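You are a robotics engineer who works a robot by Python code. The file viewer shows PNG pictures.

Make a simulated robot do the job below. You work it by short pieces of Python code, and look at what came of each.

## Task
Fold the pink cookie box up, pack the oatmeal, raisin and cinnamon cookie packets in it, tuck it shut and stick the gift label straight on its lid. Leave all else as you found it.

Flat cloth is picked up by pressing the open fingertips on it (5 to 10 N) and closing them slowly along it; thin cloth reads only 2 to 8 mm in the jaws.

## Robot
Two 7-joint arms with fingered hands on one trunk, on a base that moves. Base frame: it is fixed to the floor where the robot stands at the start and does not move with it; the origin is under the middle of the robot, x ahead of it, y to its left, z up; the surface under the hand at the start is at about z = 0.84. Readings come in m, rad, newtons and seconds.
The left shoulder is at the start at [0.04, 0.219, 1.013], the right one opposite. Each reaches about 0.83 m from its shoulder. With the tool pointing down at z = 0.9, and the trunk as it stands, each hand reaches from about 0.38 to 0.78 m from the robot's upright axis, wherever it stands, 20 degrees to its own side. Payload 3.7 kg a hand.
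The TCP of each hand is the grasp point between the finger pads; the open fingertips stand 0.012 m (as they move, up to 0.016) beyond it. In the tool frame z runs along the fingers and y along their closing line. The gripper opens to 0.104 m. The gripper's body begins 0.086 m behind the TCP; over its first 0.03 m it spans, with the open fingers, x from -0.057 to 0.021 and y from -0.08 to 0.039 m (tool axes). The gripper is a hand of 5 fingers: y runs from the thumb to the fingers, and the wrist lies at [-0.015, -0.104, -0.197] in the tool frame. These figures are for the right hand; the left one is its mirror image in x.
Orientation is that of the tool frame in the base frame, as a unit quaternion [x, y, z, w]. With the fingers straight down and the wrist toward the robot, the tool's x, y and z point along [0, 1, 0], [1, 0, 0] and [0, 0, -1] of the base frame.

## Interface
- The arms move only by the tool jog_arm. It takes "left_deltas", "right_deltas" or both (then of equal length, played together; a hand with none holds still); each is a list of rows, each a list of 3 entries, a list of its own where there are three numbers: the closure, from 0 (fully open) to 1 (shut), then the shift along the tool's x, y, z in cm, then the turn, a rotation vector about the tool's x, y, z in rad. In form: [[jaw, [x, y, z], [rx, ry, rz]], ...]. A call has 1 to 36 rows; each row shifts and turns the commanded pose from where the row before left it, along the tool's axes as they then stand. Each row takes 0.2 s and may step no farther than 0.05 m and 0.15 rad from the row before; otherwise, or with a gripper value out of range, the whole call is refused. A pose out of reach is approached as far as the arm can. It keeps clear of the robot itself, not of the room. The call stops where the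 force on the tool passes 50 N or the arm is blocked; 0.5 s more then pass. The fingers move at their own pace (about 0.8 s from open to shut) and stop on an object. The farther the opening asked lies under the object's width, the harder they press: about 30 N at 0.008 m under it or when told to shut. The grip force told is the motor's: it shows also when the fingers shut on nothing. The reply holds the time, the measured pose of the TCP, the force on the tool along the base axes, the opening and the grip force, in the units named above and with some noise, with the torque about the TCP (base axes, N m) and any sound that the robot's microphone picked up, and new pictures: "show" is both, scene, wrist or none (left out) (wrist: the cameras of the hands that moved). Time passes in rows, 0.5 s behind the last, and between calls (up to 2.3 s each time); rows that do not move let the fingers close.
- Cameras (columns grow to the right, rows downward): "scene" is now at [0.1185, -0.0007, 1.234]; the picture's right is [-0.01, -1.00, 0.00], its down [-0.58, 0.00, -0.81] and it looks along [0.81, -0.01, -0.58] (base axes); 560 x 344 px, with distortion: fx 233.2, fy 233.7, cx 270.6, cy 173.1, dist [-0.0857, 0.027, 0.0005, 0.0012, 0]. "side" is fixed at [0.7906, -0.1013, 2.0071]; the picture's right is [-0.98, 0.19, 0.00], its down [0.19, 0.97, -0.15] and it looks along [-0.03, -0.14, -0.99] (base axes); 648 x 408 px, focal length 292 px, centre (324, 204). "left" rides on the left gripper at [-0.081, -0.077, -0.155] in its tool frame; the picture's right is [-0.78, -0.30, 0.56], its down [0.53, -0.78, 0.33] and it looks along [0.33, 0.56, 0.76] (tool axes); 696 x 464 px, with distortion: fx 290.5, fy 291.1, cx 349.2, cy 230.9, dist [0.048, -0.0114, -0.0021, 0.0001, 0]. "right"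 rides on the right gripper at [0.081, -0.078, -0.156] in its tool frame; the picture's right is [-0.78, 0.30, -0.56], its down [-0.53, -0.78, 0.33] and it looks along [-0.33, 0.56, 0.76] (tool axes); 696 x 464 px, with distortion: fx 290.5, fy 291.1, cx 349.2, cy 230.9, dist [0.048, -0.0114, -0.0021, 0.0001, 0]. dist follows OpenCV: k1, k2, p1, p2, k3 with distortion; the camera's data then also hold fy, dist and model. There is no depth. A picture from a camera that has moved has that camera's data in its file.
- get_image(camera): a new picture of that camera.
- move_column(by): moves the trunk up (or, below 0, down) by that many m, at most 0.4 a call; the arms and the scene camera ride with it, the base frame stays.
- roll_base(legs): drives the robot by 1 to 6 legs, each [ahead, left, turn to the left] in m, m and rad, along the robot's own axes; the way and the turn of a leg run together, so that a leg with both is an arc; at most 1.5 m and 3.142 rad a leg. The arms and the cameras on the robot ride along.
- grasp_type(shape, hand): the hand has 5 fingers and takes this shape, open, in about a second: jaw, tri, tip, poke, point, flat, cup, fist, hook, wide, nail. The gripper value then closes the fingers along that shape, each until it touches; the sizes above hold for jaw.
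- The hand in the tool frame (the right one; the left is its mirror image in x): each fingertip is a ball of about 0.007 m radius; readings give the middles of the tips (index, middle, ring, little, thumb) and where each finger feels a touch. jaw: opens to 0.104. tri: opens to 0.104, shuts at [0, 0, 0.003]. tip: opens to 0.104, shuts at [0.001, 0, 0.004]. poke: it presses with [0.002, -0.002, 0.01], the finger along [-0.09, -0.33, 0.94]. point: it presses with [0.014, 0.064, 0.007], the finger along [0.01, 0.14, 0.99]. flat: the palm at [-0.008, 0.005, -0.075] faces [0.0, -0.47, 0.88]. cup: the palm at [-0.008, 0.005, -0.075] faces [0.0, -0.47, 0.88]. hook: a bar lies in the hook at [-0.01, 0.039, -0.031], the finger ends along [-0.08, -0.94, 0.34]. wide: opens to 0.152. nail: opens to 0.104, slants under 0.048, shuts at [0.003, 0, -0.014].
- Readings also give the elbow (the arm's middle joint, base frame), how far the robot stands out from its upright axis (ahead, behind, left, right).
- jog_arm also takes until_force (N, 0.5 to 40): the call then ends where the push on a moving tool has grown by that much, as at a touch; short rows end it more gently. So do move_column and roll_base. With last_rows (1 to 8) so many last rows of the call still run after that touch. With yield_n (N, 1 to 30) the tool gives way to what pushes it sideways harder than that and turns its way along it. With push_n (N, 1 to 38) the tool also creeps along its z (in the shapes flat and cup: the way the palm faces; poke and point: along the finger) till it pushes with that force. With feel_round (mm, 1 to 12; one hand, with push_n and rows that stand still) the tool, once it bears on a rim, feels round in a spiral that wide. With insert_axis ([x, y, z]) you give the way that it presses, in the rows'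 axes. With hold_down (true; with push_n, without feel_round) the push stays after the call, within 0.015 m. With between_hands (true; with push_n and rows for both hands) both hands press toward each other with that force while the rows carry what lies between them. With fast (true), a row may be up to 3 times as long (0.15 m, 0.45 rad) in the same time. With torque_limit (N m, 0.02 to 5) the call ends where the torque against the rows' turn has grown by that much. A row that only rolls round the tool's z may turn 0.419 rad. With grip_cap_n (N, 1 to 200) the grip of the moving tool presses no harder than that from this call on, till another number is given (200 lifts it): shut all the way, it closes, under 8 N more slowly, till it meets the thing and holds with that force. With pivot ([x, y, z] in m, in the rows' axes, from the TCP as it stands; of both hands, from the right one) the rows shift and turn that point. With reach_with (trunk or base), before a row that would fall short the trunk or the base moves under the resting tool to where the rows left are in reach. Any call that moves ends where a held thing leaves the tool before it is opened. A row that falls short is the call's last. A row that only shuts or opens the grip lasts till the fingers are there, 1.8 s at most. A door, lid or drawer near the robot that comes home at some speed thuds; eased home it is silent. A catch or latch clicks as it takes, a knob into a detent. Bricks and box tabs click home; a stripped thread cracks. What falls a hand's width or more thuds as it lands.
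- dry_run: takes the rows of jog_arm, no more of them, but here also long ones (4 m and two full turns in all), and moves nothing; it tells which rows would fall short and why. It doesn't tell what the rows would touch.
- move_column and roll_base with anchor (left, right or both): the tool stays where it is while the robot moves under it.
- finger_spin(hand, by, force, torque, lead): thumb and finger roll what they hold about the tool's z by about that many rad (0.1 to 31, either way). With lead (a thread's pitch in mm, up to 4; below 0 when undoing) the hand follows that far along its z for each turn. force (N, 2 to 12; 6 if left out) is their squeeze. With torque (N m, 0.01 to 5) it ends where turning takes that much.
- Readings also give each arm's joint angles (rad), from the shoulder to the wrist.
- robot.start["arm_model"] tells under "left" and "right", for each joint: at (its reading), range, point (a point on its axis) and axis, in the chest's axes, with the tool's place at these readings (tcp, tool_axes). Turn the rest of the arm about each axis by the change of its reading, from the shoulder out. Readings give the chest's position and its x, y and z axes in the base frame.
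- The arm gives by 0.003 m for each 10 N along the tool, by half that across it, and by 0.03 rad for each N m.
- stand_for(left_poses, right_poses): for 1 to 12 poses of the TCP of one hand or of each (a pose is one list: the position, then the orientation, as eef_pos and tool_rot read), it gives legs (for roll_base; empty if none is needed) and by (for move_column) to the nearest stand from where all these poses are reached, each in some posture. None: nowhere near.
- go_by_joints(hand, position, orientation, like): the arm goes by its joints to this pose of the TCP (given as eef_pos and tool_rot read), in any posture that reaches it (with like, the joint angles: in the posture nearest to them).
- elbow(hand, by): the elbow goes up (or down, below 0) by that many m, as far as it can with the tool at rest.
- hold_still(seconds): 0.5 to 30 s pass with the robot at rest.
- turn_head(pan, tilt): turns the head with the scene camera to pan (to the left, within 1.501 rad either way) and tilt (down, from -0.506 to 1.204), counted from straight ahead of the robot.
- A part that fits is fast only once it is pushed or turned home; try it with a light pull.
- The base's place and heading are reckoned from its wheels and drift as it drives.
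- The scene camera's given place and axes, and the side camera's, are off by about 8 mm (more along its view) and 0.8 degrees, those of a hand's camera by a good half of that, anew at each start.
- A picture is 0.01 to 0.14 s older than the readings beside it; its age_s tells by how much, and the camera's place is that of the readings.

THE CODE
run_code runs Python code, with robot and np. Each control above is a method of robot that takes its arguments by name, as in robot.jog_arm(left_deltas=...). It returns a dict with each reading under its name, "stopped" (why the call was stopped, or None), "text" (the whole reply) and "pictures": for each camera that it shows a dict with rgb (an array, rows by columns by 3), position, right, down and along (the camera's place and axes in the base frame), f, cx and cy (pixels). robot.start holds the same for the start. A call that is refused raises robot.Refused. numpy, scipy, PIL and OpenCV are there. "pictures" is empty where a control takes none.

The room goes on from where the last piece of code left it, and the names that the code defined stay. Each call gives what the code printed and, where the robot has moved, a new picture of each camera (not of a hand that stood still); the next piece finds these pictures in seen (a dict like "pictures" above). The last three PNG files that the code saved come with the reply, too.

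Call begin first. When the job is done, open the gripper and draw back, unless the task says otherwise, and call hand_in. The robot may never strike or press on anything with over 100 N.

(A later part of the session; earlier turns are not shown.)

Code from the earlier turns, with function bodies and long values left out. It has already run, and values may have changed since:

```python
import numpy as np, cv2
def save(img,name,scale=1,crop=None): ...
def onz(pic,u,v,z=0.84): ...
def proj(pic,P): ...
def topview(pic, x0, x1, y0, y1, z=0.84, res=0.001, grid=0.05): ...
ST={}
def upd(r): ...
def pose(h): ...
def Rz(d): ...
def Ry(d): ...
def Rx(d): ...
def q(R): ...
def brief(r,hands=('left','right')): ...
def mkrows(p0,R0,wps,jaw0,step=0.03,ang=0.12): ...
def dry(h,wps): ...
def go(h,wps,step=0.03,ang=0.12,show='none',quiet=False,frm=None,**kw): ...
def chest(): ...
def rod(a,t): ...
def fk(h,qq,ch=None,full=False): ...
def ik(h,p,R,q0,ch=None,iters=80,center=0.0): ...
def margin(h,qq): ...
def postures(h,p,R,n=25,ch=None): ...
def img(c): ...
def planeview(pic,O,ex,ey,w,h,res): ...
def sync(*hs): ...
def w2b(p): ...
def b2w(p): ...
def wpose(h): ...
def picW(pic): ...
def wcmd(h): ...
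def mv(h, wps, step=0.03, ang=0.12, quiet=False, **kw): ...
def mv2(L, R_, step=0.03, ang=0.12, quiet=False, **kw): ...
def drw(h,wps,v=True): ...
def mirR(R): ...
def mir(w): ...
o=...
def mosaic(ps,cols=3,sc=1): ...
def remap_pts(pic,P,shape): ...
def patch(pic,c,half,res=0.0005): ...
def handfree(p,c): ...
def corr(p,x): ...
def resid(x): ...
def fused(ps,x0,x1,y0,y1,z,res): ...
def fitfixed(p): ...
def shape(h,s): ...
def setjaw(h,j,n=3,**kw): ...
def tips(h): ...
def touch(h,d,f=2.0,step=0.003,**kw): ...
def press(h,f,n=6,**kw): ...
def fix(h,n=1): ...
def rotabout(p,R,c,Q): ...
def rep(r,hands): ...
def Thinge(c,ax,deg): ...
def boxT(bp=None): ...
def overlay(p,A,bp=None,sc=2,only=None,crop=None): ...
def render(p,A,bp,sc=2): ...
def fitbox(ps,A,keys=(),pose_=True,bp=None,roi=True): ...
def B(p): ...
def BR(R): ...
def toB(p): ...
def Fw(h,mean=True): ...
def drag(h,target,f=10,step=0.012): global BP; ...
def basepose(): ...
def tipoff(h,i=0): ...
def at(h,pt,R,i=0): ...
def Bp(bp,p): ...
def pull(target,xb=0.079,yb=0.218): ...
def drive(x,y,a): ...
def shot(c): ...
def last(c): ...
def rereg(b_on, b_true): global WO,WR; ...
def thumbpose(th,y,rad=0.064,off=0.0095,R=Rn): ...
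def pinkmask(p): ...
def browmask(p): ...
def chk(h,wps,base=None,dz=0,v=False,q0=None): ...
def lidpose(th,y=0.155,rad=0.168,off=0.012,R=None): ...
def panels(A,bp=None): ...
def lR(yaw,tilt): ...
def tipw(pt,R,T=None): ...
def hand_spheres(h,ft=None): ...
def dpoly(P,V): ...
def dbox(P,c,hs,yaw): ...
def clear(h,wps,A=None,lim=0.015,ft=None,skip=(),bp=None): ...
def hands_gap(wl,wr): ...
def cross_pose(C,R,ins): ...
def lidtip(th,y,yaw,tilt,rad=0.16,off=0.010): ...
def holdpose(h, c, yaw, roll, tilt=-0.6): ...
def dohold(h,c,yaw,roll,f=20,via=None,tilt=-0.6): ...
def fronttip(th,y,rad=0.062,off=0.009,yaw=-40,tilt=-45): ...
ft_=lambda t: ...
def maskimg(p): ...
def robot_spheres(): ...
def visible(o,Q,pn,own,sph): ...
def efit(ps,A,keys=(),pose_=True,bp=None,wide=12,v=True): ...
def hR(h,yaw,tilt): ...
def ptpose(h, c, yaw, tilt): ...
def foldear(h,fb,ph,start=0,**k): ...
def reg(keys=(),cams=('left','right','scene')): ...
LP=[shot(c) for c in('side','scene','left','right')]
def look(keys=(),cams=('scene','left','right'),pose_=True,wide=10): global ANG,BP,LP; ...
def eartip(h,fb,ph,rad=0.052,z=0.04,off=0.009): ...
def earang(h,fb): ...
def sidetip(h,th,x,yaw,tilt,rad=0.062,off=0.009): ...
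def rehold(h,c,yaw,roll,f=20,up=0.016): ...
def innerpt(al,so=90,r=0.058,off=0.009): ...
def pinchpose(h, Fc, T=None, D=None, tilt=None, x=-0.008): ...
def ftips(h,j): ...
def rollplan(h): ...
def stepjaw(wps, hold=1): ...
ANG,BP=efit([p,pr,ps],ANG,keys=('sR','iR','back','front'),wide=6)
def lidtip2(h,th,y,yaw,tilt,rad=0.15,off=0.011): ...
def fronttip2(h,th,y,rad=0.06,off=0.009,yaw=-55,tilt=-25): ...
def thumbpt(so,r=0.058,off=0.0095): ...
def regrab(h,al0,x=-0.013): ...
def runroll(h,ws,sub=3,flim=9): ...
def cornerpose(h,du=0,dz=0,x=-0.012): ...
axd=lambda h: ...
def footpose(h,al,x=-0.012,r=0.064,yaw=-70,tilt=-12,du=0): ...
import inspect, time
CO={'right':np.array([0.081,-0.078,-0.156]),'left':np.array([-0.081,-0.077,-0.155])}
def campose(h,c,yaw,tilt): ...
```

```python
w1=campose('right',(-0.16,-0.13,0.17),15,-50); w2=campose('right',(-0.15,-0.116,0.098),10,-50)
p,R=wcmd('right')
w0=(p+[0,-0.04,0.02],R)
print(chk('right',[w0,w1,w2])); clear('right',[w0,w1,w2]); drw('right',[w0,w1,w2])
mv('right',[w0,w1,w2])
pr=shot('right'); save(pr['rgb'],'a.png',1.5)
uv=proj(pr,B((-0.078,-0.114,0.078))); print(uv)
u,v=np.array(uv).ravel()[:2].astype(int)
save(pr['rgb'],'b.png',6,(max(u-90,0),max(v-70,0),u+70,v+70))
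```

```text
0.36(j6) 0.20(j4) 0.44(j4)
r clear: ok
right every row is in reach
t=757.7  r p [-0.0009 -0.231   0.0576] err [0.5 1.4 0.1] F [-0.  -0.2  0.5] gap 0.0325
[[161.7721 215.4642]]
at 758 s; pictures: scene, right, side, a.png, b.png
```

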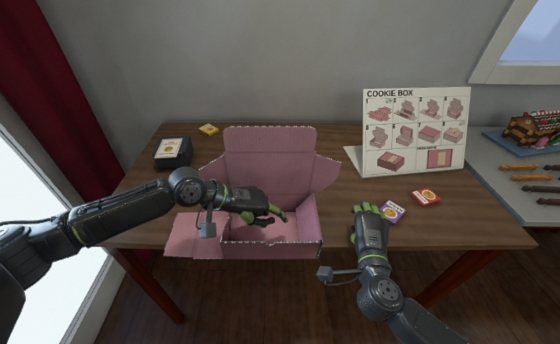

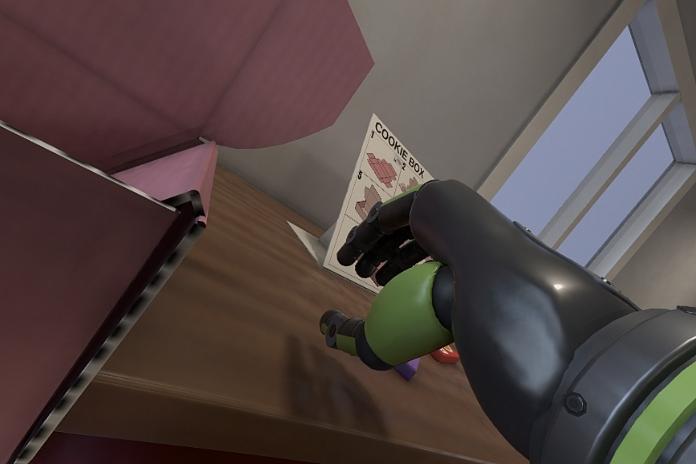

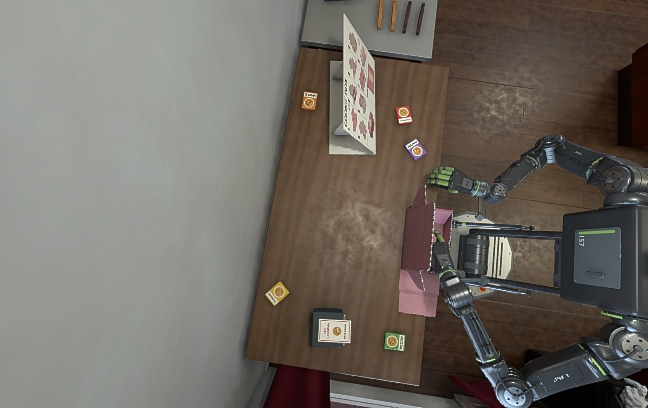

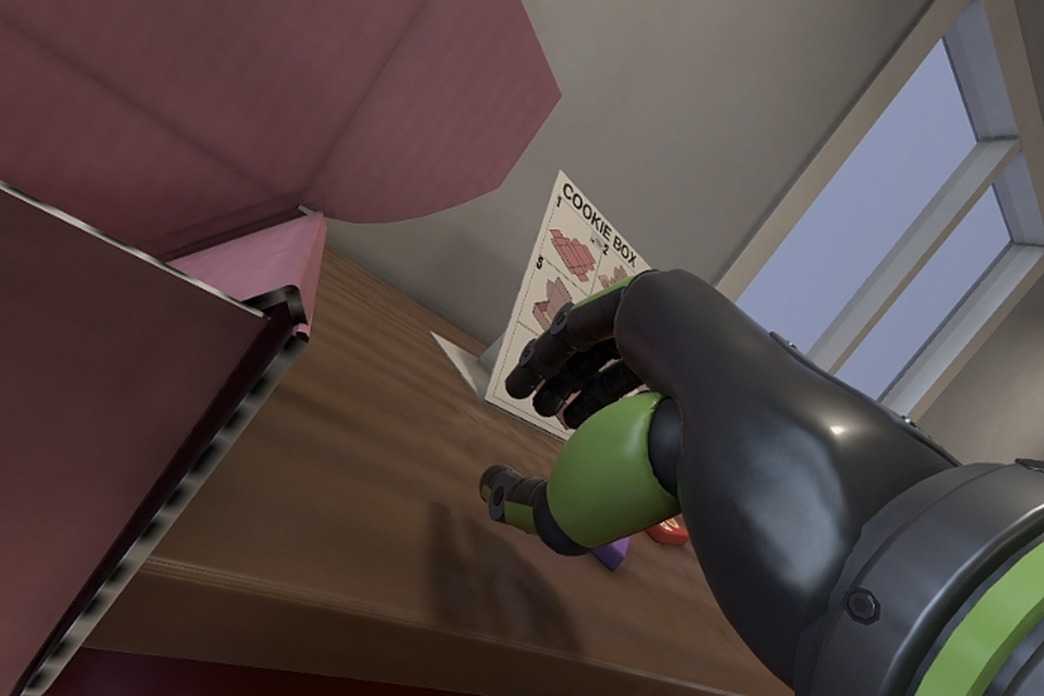

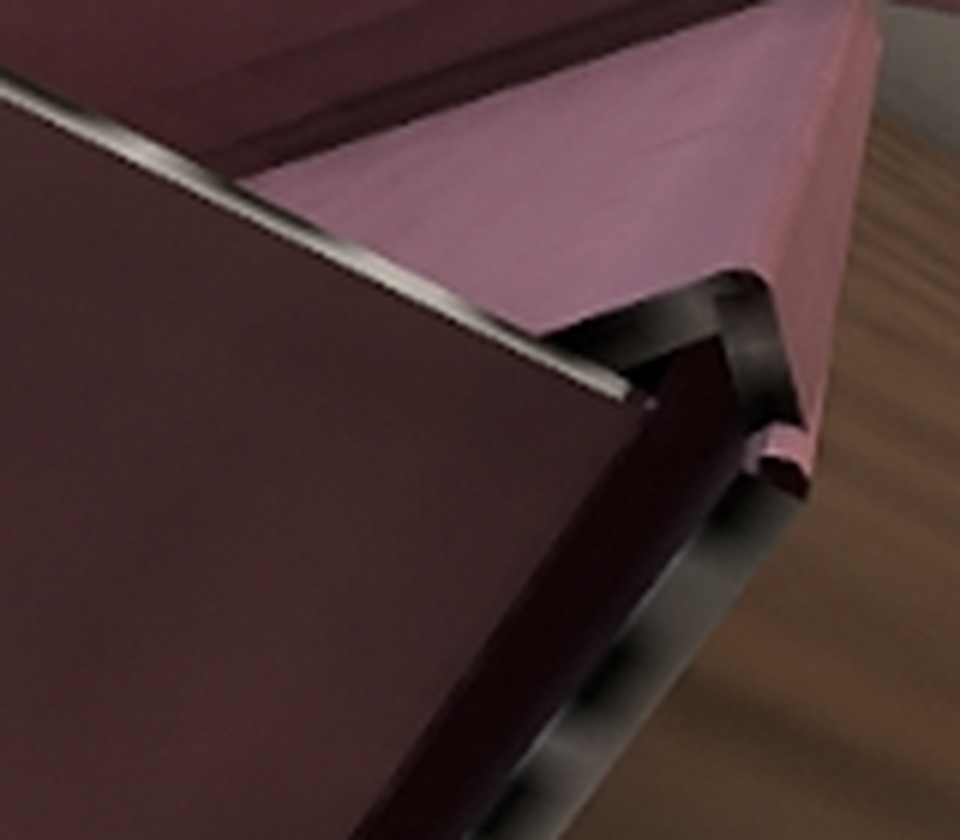

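```python
import cv2
from PIL import Image, ImageDraw
def secview(pic,x,y0,y1,z0,z1,res=0.0001,grid=0.005,gain=1.6):
    ys=np.arange(y0,y1,res*np.sign(y1-y0)); zs=np.arange(z1,z0,-res)
    Y,Z=np.meshgrid(ys,zs); P=np.stack([np.full(Y.size,x),Y.ravel(),Z.ravel()],1)
    T=boxT(BP); Pw=P@T[:3,:3].T+T[:3,3]
    uv=np.array(proj(pic,Pw)).reshape(Y.shape+(2,)).astype(np.float32)
    im=cv2.remap(pic['rgb'],uv[...,0],uv[...,1],cv2.INTER_CUBIC)
    im=(255*(im/255.)**(1/gain)).astype(np.uint8)
    I=Image.fromarray(im); d=ImageDraw.Draw(I)
    for y in np.arange(np.ceil(min(y0,y1)/grid),np.floor(max(y0,y1)/grid)+1)*grid:
        u=abs(y-y0)/res; d.line([(u,0),(u,8)],fill=(255,255,0)); d.text((u+2,8),'%d'%round(y*1000),fill=(255,255,0))
    for z in np.arange(np.ceil(z0/grid),np.floor(z1/grid)+1)*grid:
        v=(z1-z)/res; d.line([(0,v),(8,v)],fill=(255,255,0)); d.text((10,v-5),'%d'%round(z*1000),fill=(255,255,0))
    return np.array(I)
save(secview(pr,-0.077,-0.08,-0.14,-0.008,0.095,res=0.00011),'a.png',1)
```

```text
at 758 s; pictures: a.png
```

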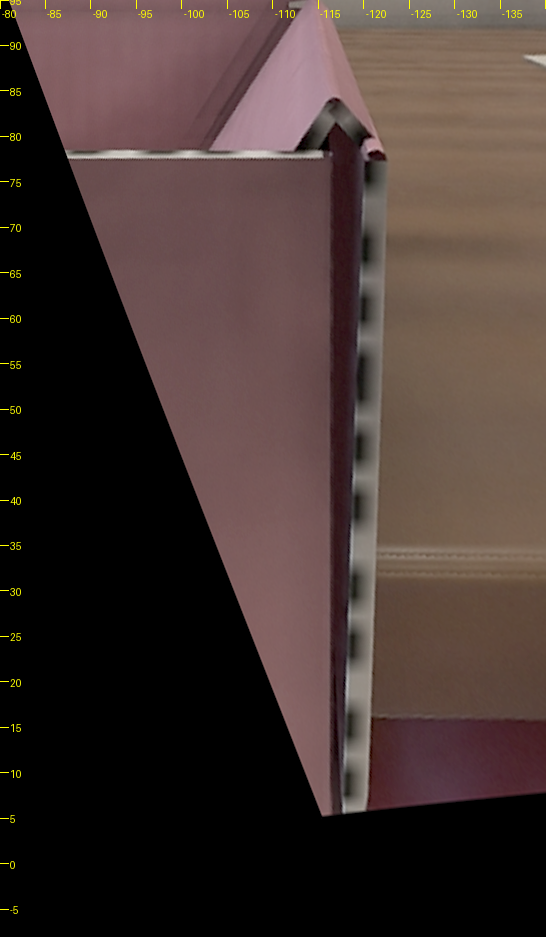

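```python
p,R=wcmd('left'); mv('left',[(p+[0,0.045,0.02],R)])
def flatpose(h,s,z,x=0.005,u=0.002,tilt=-28):
    # point on the palm plane, s beyond the palm's middle, put over the ridge (u inward of the side crease)
    sg=1 if h=='left' else -1
    R=BR(hR(h,-90,tilt)); c=np.array([0.018*sg,0.005+0.88*s,-0.075+0.47*s])
    return (B((x,sg*(0.118-u),z))-R@c,R)
w1=campose('right',(-0.16,-0.14,0.20),10,-50); w2=flatpose('right',0.03,0.19,u=-0.04)
print(chk('right',[w1,w2,flatpose('right',0.04,0.08)])); clear('right',[w1,w2]); drw('right',[w1,w2])
mv('right',[w1,w2])
setjaw('right',0,3); shape('right','flat'); print(ST['right_fingertips'])
ft=np.array(ST['right_fingertips']); print((ft-[-0.008,0.005,-0.075])@[0,-0.47,0.88],(ft-[-0.008,0.005,-0.075])@[0,0.88,0.47])
pl=shot('left'); save(pl['rgb'],'a.png',1.5)
```

```text
t=759.1  l p [-0.0244  0.0606  0.0848] err [-0.7 -3.7  1.9] F [ 0.2 -0.8  0.3] gap 0.0960
0.16(j4) 0.69(j6) 0.67(j6)
r clear: ok
right every row is in reach
t=763.4  r p [-0.0191 -0.1643  0.1202] err [-0.9  0.2 -1.3] F [0.4 0.  0.1] gap 0.0325
[[0.0114, 0.0921, -0.0206], [-0.0102, 0.104, -0.0182], [-0.032, 0.0911, -0.0189], [-0.0527, 0.0718, -0.0326], [0.0472, 0.0523, -0.0451]]
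[0.0069 0.0035 0.0089 0.0059 0.0041] [0.1022 0.1138 0.1021 0.0787 0.0557]
at 771 s; pictures: scene, right, left, side, a.png
```

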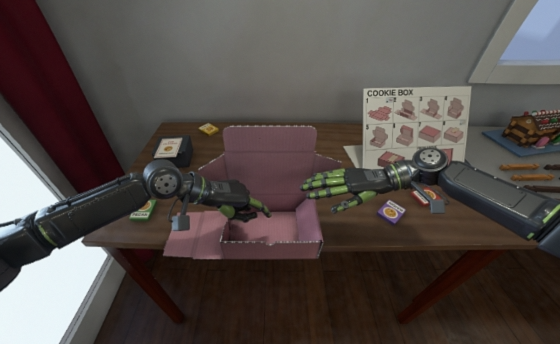

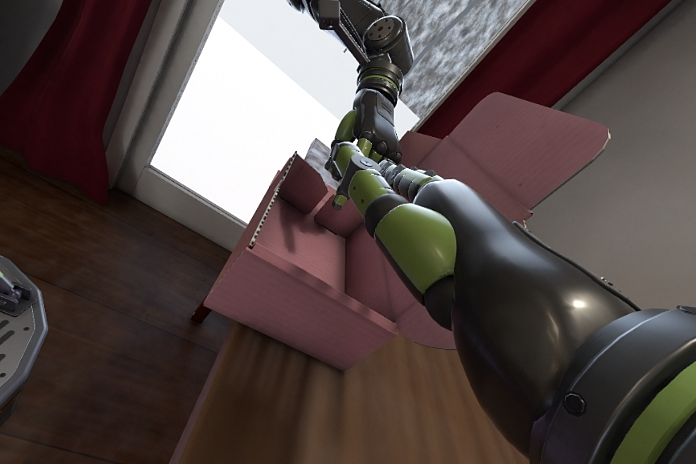

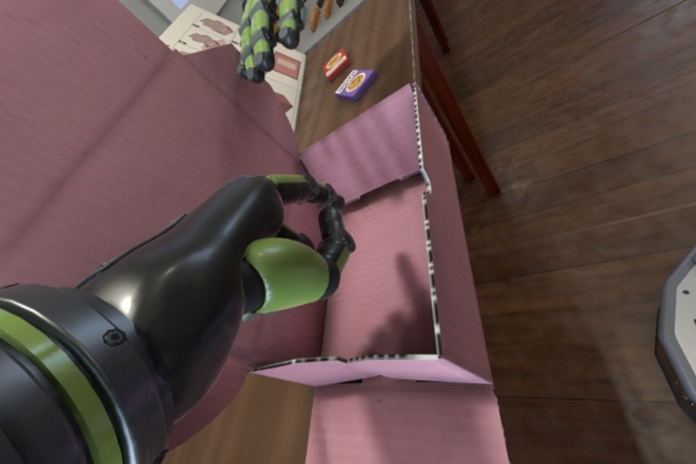

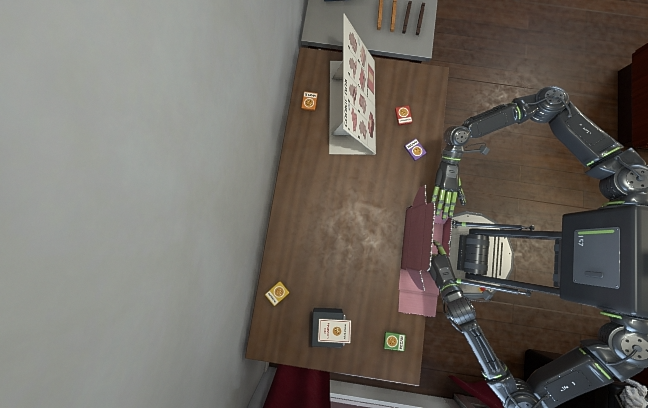

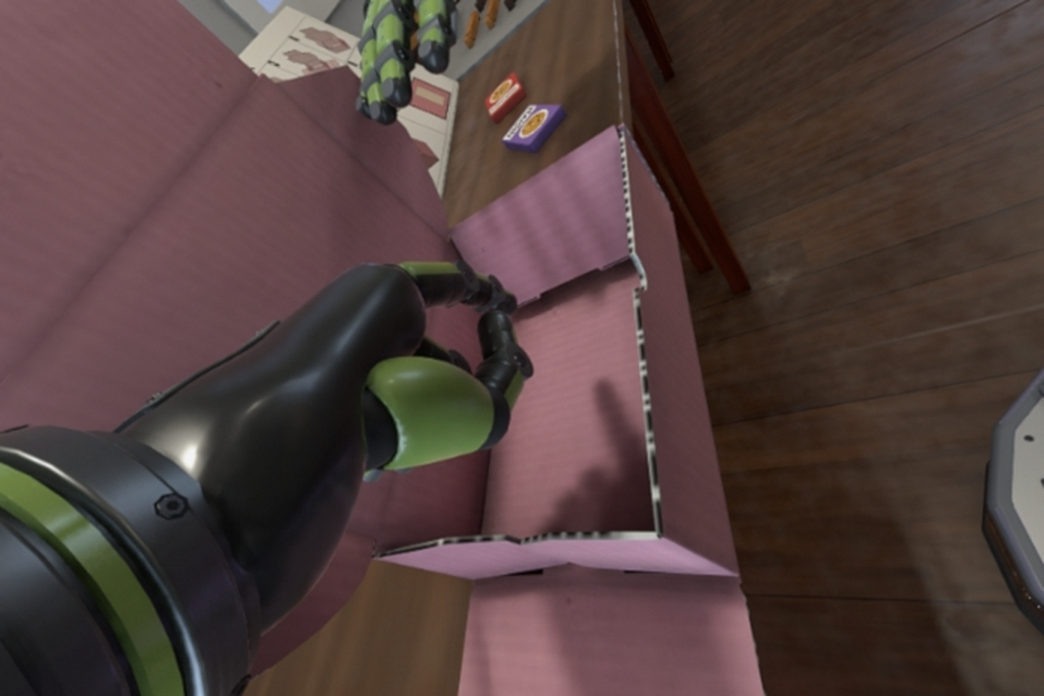

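```python
h='right'
mv(h,[flatpose(h,0.045,0.15,x=0.012),flatpose(h,0.045,0.108,x=0.012)])
r=touch(h,(0,0,-0.035),f=4)
print(r['text'])
p,R=wpose(h); c=np.array([-0.018,0.005+0.88*0.045,-0.075+0.47*0.045]); print(toB(p+R@c))
pl=shot('left'); save(pl['rgb'],'a.png',3,(220,20,480,260))
```

```text
t=772.2  r p [-0.0106 -0.1351  0.0393] err [ 0.9  2.3 -0.2] F [-0.6 -0.1 -0.2] gap 0.0002
t=774.4 STOP: stopped in row 9 (right hand): the force on the tool changed by as much as was asked; the commanded pose now l  r p [-0.0128 -0.1364  0.0213] F [ 0.4 -0.6  2.2] gap 0.0002 touch: [-, -, -, -, [0.0247, 0.0278, -0.0619]]
clock: 774.4
left_eef_pos: [0.4096, 0.0254, 0.9232]
left_tool_rot: [0.994, 0.0, 0.001, 0.105]
left_contact_force: [-0.4, -0.8, -1.1]
left_moment: [0.03, 0.01, 0.04]
left_finger_gap: 0.096
left_gripper_force: 0.1
left_shape: point
left_fingertips: [[-0.0136, 0.0619, -0.0002], [0.0097, -0.0077, -0.0568], [0.025, -0.0091, -0.0621], [0.037, -0.0103, -0.0667], [-0.0173, 0.0309, -0.0272]]
left_joint angles: [1.091, 0.824, -1.25, 1.812, 1.571, -0.798, -0.433]
left_elbow: [0.3156, 0.4451, 1.0918]
right_eef_pos: [0.3558, -0.1656, 0.8613]
right_tool_rot: [0.157, 0.957, 0.24, 0.036]
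right_contact_force: [0.2, -0.7, 2.2]
right_moment: [0.08, 0.05, 0.02]
right_finger_gap: 0.0002
right_gripper_force: 0.1
right_shape: flat
right_fingertips: [[0.0111, 0.0932, -0.0195], [-0.0108, 0.1061, -0.0189], [-0.0326, 0.0976, -0.0242], [-0.054, 0.0731, -0.0335], [0.0402, 0.0557, -0.0474]]
right_touch: [-, -, -, -, [0.0247, 0.0278, -0.0619]]
right_joint angles: [1.031, 0.778, -1.36, 1.288, 2.475, -1.012, -1.625]
right_elbow: [0.0324, -0.3763, 1.0716]
right joints allow a turn about the tool's z of: [1.396, -1.92]
trunk travel left (down, up): [-0.429, 0.043]
robot x, y, heading: [-0.0598, 0.112, -0.337]
stands out: [0.548, 0.323, 0.512, 0.498]
chest position: [-0.0579, 0.1097, 1.1924]
chest axes: [[0.9437, -0.3307, -0.0025], [0.3307, 0.9437, 0.0003], [0.0022, -0.0011, 1.0]]
head pan, tilt: [0.002, 0.723]
stopped in row 9 (right hand): the force on the tool changed by as much as was asked; the commanded pose now lies on the row's line, as far along as the tool got
[ 0.0112 -0.1152  0.0897]
at 774 s; pictures: scene, right, side, a.png
```

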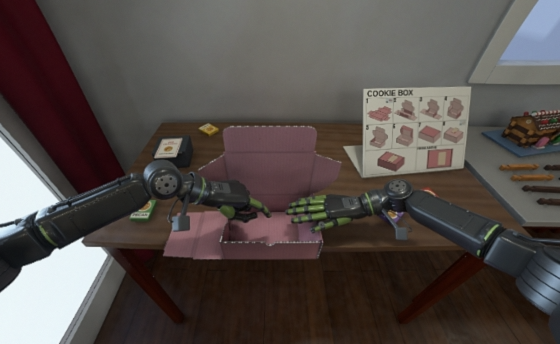

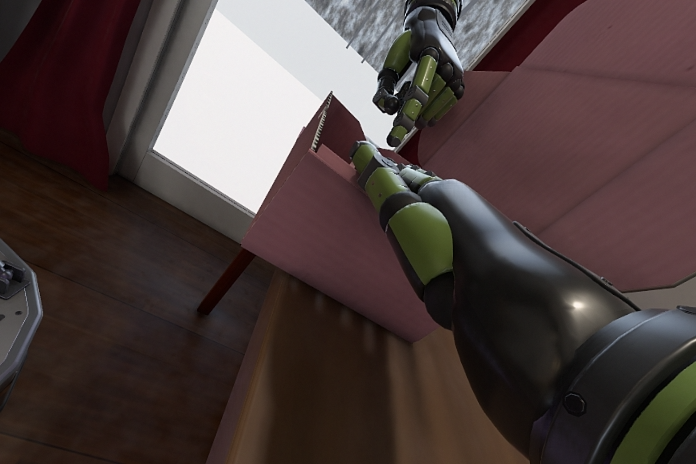

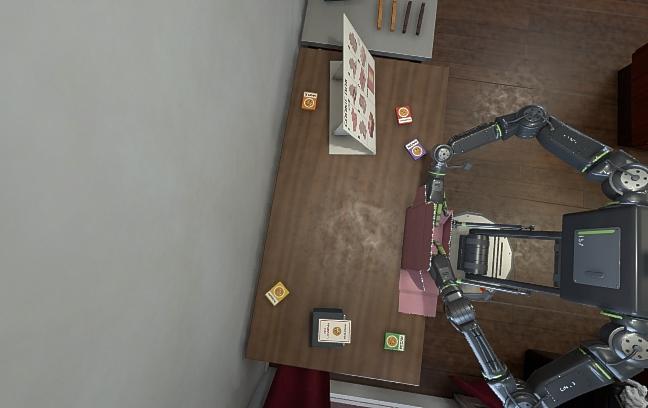

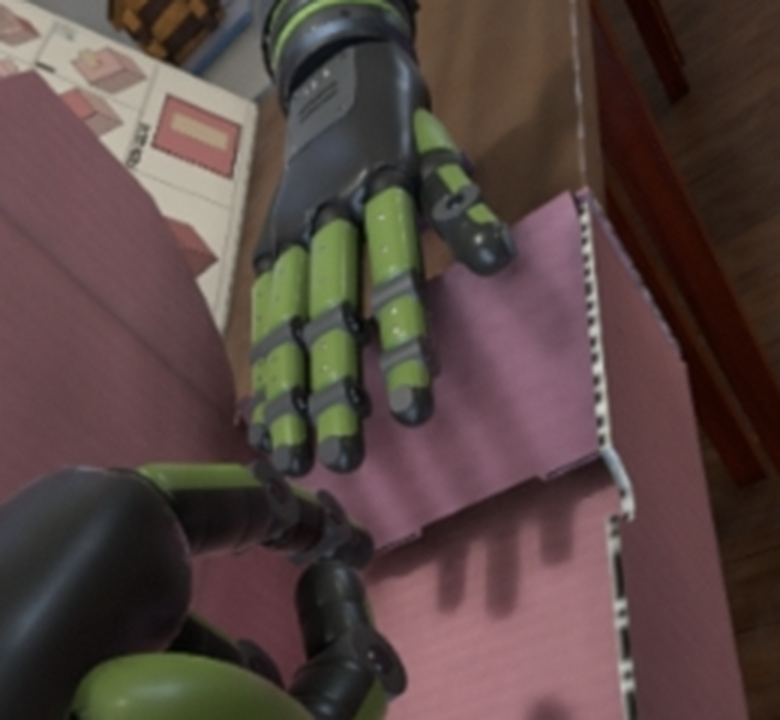

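```python
def flatc(h,s=0.045):
    sg=1 if h=='left' else -1
    p,R=wpose(h); return toB(p+R@np.array([0.018*sg,0.005+0.88*s,-0.075+0.47*s]))
r=press(h,15,n=8,hold_down=True); print(flatc(h), r['text'].split('\n')[-1]); print(ST['right_fingertips'], ST.get('right_touch'))
pl=shot('left'); save(pl['rgb'],'a.png',3,(220,20,480,260))
```

```text
t=776.5  r p [-0.012  -0.1349  0.019 ] F [-0.8  0.6 16. ] Fm [-0.2  0.2 12. ] gap 0.0002 touch: [-, -, -, -, [0.035, 0.0417, -0.051]]
[ 0.0128 -0.1144  0.0873] head pan, tilt: [0.002, 0.723]
[[0.0111, 0.0921, -0.0206], [-0.0108, 0.1061, -0.0189], [-0.0326, 0.0976, -0.0242], [-0.055, 0.0752, -0.036], [0.0412, 0.0569, -0.0478]] [None, None, None, None, [0.035, 0.0417, -0.051]]
at 777 s; pictures: scene, side, a.png
```

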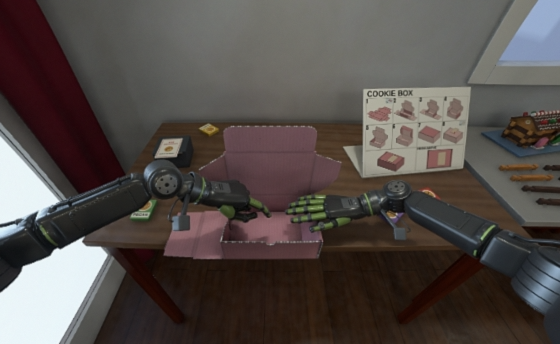

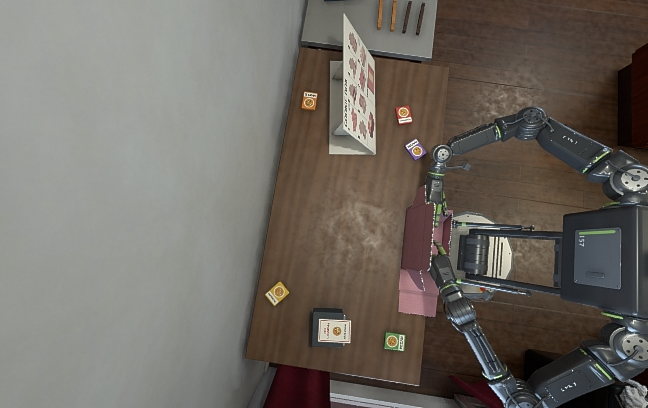

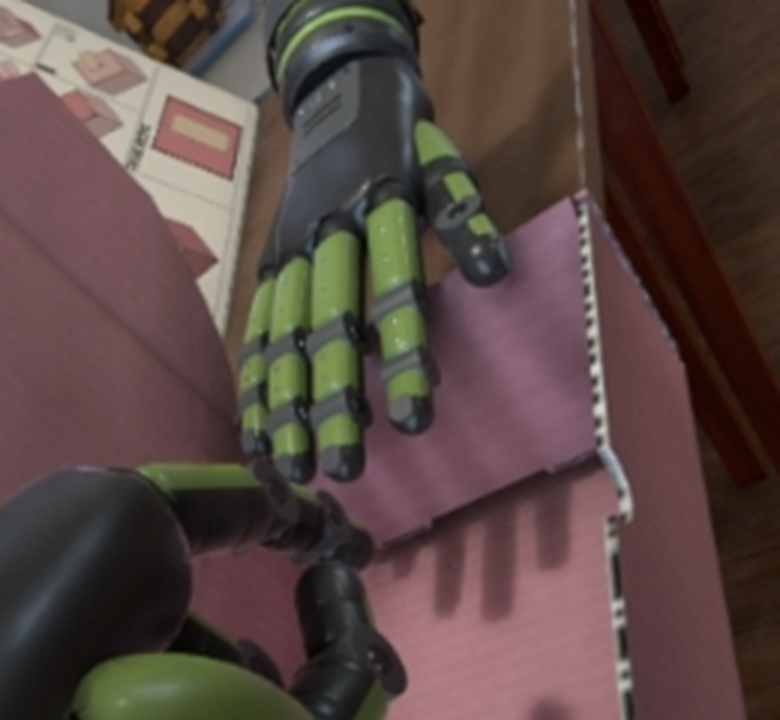

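```python
def flatpose(h,s,z,x=0.005,u=0.002,tilt=-28,roll=0):
    sg=1 if h=='left' else -1
    R=BR(Ry(roll)@hR(h,-90,tilt)); c=np.array([0.018*sg,0.005+0.88*s,-0.075+0.47*s])
    return (B((x,sg*(0.118-u),z))-R@c,R)
sync(h)
mv(h,[flatpose(h,0.045,0.10,x=0.012),flatpose(h,0.045,0.098,x=0.018,roll=6)+(None,3)])
r=touch(h,(0,0,-0.025),f=4); print(flatc(h))
r=press(h,24,n=8,hold_down=True); print(flatc(h), r['text'].split('\n')[-1]); print(ST['right_fingertips'], ST.get('right_touch'))
pl=shot('left'); save(pl['rgb'],'a.png',3,(220,20,480,260))
```

```text
t=778.0  r p [-0.0152 -0.1381  0.0235] err [-2.6 -0.7 -8.3] 1.2deg F [-0.5  0.6  0.5] gap 0.0002 touch: [-, -, -, -, [0.0353, 0.0371, -0.046]]
t=779.4 STOP: stopped in row 5 (right hand): the force on the tool changed by as much as was asked; the commanded pose now l  r p [-0.0144 -0.1392  0.0195] F [-1.3 -0.6  3.1] gap 0.0002 touch: [-, -, -, -, [0.0349, 0.0395, -0.0502]]
[ 0.0152 -0.1172  0.086 ]
t=781.5  r p [-0.013 -0.136  0.014] F [-0.8  1.3 21.4] Fm [-0.   0.8 18.9] gap 0.0002 touch: [-, -, -, [-0.0523, 0.0463, -0.0582], [0.0364, 0.0414, -0.0508]]
[ 0.0166 -0.115   0.0807] head pan, tilt: [0.002, 0.723]
[[0.0112, 0.0932, -0.0209], [-0.0108, 0.1061, -0.0189], [-0.0326, 0.0976, -0.0242], [-0.055, 0.0752, -0.036], [0.0399, 0.0574, -0.0484]] [None, None, None, [-0.0523, 0.0463, -0.0582], [0.0364, 0.0414, -0.0508]]
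at 782 s; pictures: scene, right, side, a.png
```

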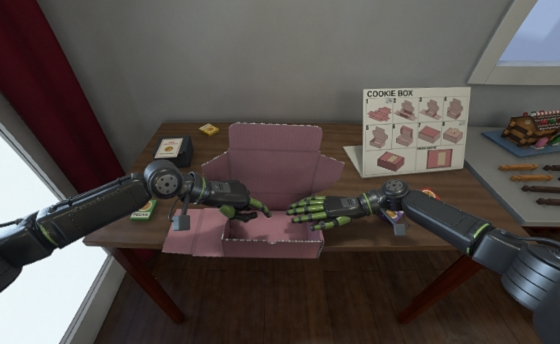

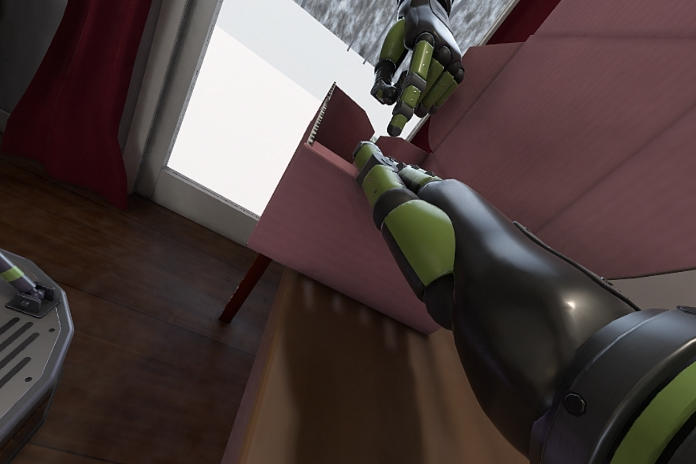

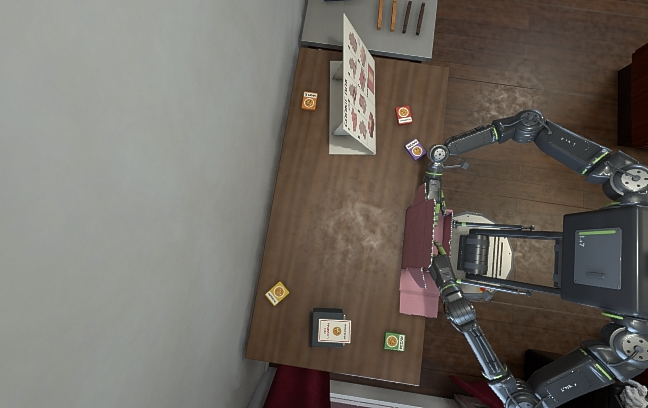

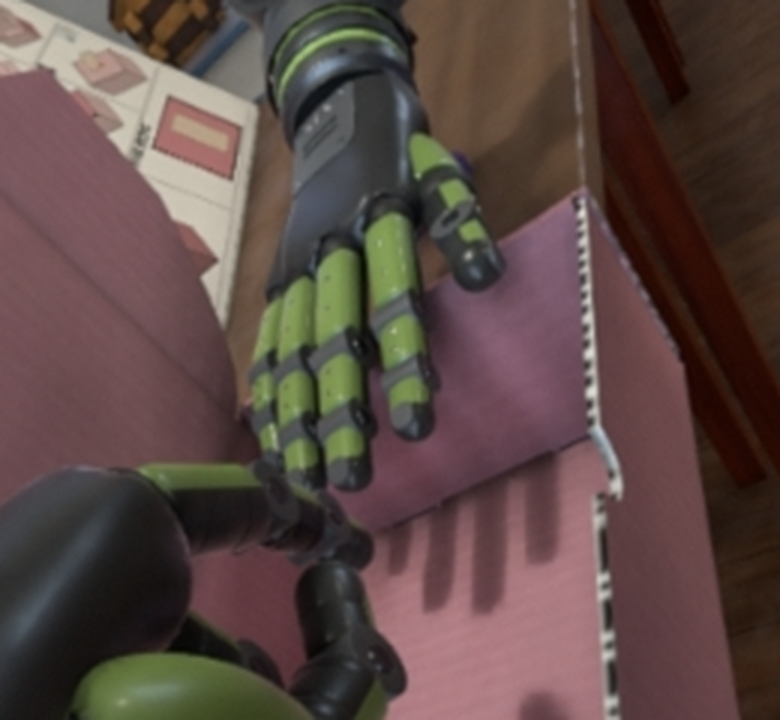

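```python
r=press(h,36,n=12,hold_down=True); print(flatc(h)); print(r['text'].split('\n')[-2:]); print([ (k,r[k]) for k in r if 'sound' in k or 'hear' in k]); print(ST['right_fingertips'], ST.get('right_touch'))
pl=shot('left'); save(pl['rgb'],'a.png',3,(220,20,480,260))
```

```text
t=784.7  r p [-0.0122 -0.1356  0.0128] F [-0.2  2.6 34.4] Fm [-0.2  2.1 34.3] gap 0.0002 touch: [-, -, -, [-0.0523, 0.047, -0.0595], [0.0363, 0.0429, -0.0509]]
[ 0.0178 -0.1153  0.0795]
['chest axes: [[0.9438, -0.3306, 0.0009], [0.3306, 0.9438, -0.0012], [-0.0005, 0.0014, 1.0]]', 'head pan, tilt: [0.002, 0.723]']
[]
[[0.0108, 0.0942, -0.0221], [-0.0108, 0.1061, -0.0189], [-0.0326, 0.0976, -0.0242], [-0.053, 0.0749, -0.0364], [0.0399, 0.0574, -0.0484]] [None, None, None, [-0.0523, 0.047, -0.0595], [0.0363, 0.0429, -0.0509]]
at 785 s; pictures: scene, side, a.png
```

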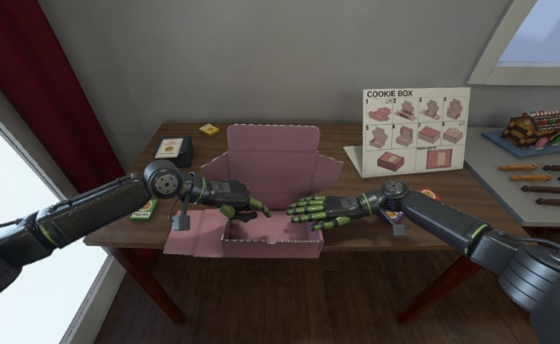

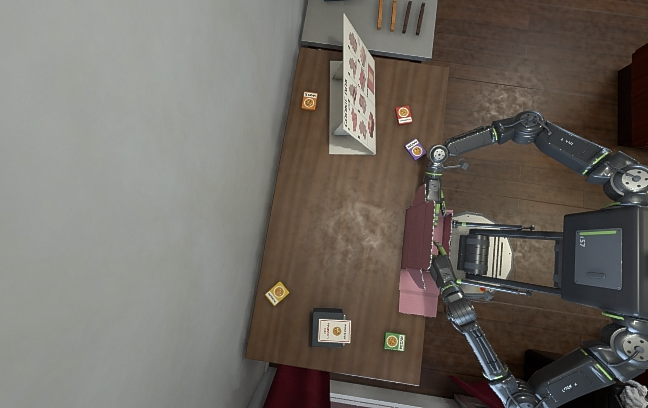

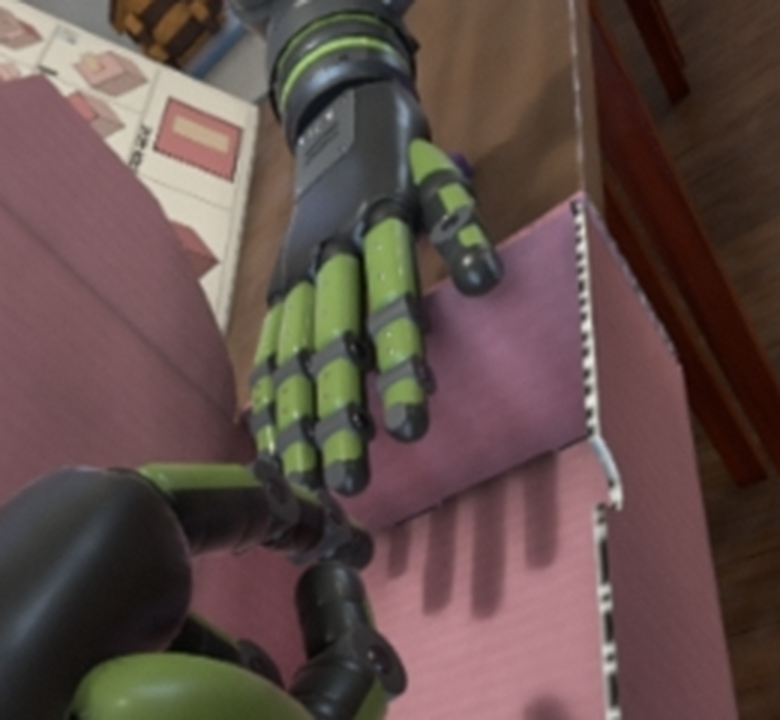

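```python
ANG['iR']=170
look(keys=('front','back','sR'))
print(BP,{k:round(float(v),1) for k,v in ANG.items()})
for uv in((405,170.7),(366.7,188.3)):
    print(toB(onz(LP[1],uv,0.002)) if True else 0)
save(overlay(LP[1],ANG,3,(220,20,480,260)),'a.png',1)
```

```text
efit [-0.0059 -0.0078  0.2613] {'front': '89.0±0.2', 'back': '90.8±0.1', 'sR': '86.8±0.3'} n 935 med 0.40
[-0.0059 -0.0078  0.2613] {'front': 89.0, 'back': 90.8, 'lid': 0.0, 'tuck': 0.0, 'eFL': 95.1, 'eFR': 94.0, 'eBL': 94.9, 'eBR': 93.5, 'dL': 23.0, 'dR': 1.0, 'sL': 0.0, 'sR': 86.8, 'iL': 0.0, 'iR': 170.0, 'pitch': 0.0}
Traceback (most recent call last):
  File "code99", line 5, in <module>
    print(toB(onz(LP[1],uv,0.002)) if True else 0)
              ~~~^^^^^^^^^^^^^^^^
  File "code2", line 12, in onz
    o,r=ray(pic,u,v); t=(z-o[2])/r[2]; return o+t*r
        ~~~^^^^^^^^^
  File "code2", line 8, in ray
    p=cv2.undistortPointsIter(np.array([[[u,v]]],float),K,d,None,None,(cv2.TERM_CRITERIA_COUNT|cv2.TERM_CRITERIA_EPS,50,1e-9))[0,0]
                              ~~~~~~~~^^^^^^^^^^^^^^^^^
ValueError: setting an array element with a sequence. The requested array has an inhomogeneous shape after 3 dimensions. The detected shape was (1, 1, 2) + inhomogeneous part.
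at 785 s; pictures: none, as the robot has not moved
```

```python
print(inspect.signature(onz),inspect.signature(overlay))
for uv in((405,170.7),(366.7,188.3)):
    print(toB(onz(LP[1],*uv,0.002)))
o=overlay(LP[1],ANG,4,(300,60,460,240)); save(o,'a.png',1)
save(LP[1]['rgb'],'b.png',6,(320,120,440,220))
```

```text
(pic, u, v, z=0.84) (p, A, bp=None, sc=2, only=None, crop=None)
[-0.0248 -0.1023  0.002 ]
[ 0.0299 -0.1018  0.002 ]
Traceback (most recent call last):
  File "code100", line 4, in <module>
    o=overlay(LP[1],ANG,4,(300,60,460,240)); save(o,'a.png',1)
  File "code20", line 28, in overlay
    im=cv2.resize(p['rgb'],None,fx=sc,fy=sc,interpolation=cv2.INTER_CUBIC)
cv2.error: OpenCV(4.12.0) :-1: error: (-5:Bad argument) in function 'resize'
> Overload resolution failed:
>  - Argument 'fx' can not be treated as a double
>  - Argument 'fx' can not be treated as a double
at 785 s; pictures: none, as the robot has not moved
```

```python
wr=flatpose('right',0.092,0.088,x=0.03,tilt=-36,roll=3)
print(chk('right',[wr])); clear('right',[wr],skip=('iR','sR'))
for x,yaw,tilt in((-0.03,-70,-12),(-0.035,-80,-12),(-0.02,-70,-15),(-0.035,-60,-12),(-0.03,-80,-16)):
    wl=[footpose('left',al,x=x,yaw=yaw,tilt=tilt) for al in(150,165,180)]
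    print(x,yaw,tilt,chk('left',wl),[hands_gap(w,wr) for w in wl]); clear('left',wl,skip=('iR','sR','eFR','eBR'))
```

```text
0.48(j6)
r clear: back 7mm little@0, lid 12mm little@0, eBR 5mm little@0, dR 2mm little@0
-0.03 -70 -12 0.76(j4) 0.79(j4) 0.82(j4) ['37mm index/index', '30mm index/index', '26mm index/index']
l clear: front 3mm thumb@2, table 9mm index@2, base 5mm index@2
-0.035 -80 -12 0.89(j4) 0.88(j2) 0.82(j2) ['39mm index/index', '32mm index/index', '28mm index/index']
l clear: table 9mm index@2, base 5mm index@2
-0.02 -70 -15 0.80(j4) 0.84(j4) 0.86(j2) ['34mm index/index', '26mm index/index', '21mm index/index']
l clear: front 10mm thumb@2, table 9mm index@2, base 5mm index@2
-0.035 -60 -12 0.62(j4) 0.65(j4) 0.69(j4) ['41mm index/index', '35mm index/index', '31mm index/index']
l clear: front -16mm thumb@2, table 9mm index@2, base 5mm index@2
-0.03 -80 -16 0.92(j4) 0.87(j2) 0.82(j2) ['38mm index/index', '31mm index/index', '27mm index/index']
l clear: table 9mm index@2, base 5mm index@2
at 785 s; pictures: none, as the robot has not moved
```

```python
sync('right'); p,R=wcmd('right')
mv('right',[(p+[0,0,0.004],R,None,3),(p+[0,0,0.022],R,None,4)])
mv('right',[flatpose('right',0.092,0.112,x=0.021,tilt=-36,roll=3)+(None,5)])
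ANG['iR']=150
look(keys=('front','back','sR','iR'))
save(overlay(LP[1],ANG,sc=4,crop=(300,60,460,240)),'a.png',1)
```

```text
t=786.6  r p [-0.0139 -0.1363  0.0192] err [ -1.8  -0.7 -15.6] F [ 2.6  2.2 12.4] gap 0.0002 touch: [-, -, -, [-0.0521, 0.0421, -0.0531], [0.0347, 0.0374, -0.0464]]
t=788.1  r p [-0.0114 -0.1772  0.0164] err [ -5.3  -2.5 -20.4] 1.3deg F [0.5 0.9 3.2] gap 0.0002 touch: [-, -, -, -, [0.0332, 0.0433, -0.0487]]
efit [-0.0117 -0.0368  3.5326] {'front': '90.9±0.1', 'back': '90.1±0.1', 'sR': '108.7±0.6', 'iR': '149.9±1.1'} n 800 med 0.27
at 788 s; pictures: scene, right, side, a.png
```

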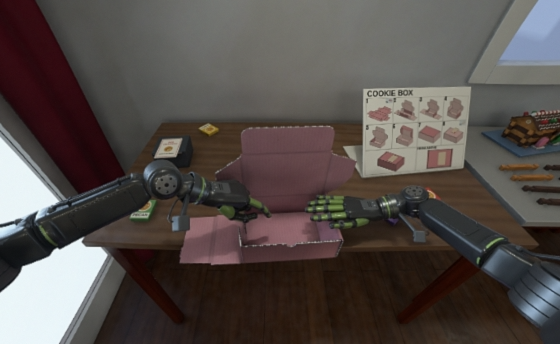

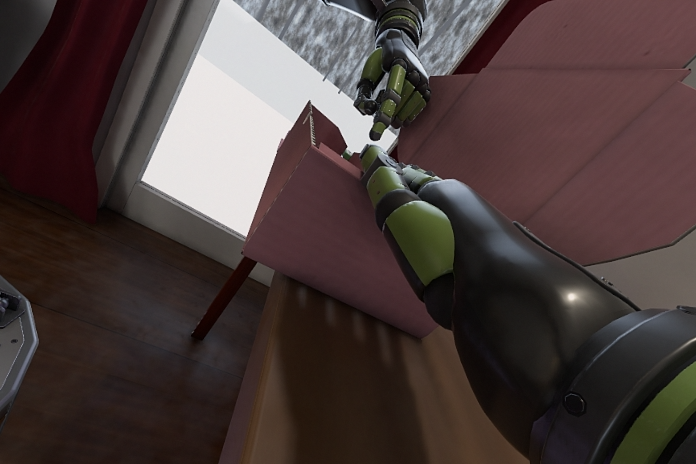

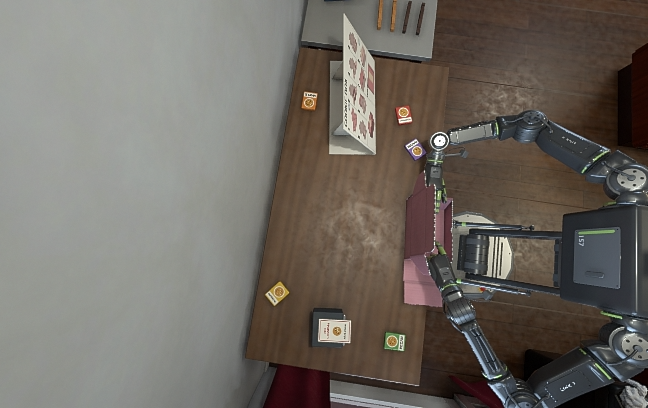

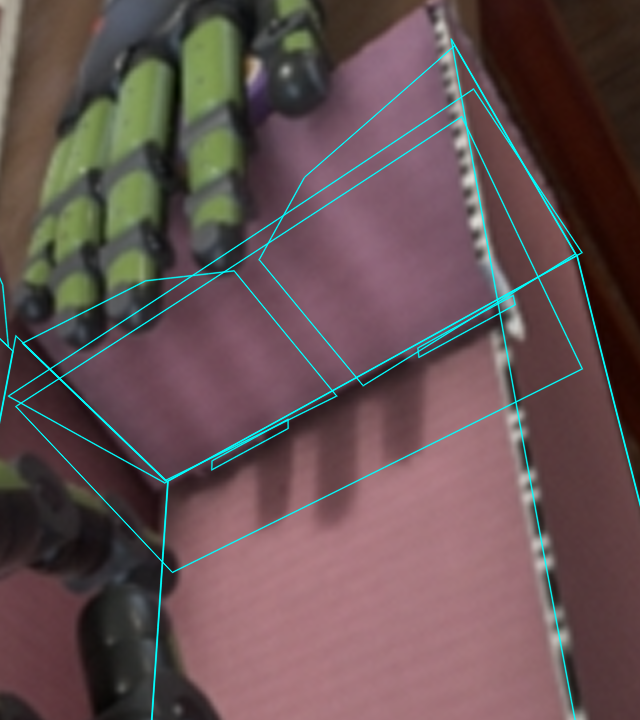

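```python
sync('right'); p,R=wcmd('right')
mv('right',[(p+[0,0,0.02],R,None,4)]); sync('right'); p,R=wcmd('right')
mv('right',[(p+[0,-0.0,0.015],R,None,3)])
ANG['sR']=87; ANG['iR']=155
look(keys=('front','back','sR'))
save(overlay(LP[1],ANG,sc=4,crop=(300,60,460,240)),'a.png',1)
save(LP[1]['rgb'],'b.png',4,(300,60,460,240))
```

```text
t=789.3  r p [-0.0106 -0.1778  0.0354] err [ 0.7 -0.6 -1. ] F [ 0.2 -1.  -0.7] gap 0.0002
t=790.3  r p [-0.0108 -0.1776  0.0501] err [-0.2  0.2 -0.3] F [ 0.2 -0.7  0.6] gap 0.0002
efit [-0.0102 -0.0512  3.9517] {'front': '90.1±0.1', 'back': '90.7±0.1', 'sR': '85.9±0.3'} n 1157 med 0.41
at 790 s; pictures: scene, right, side, a.png, b.png
```

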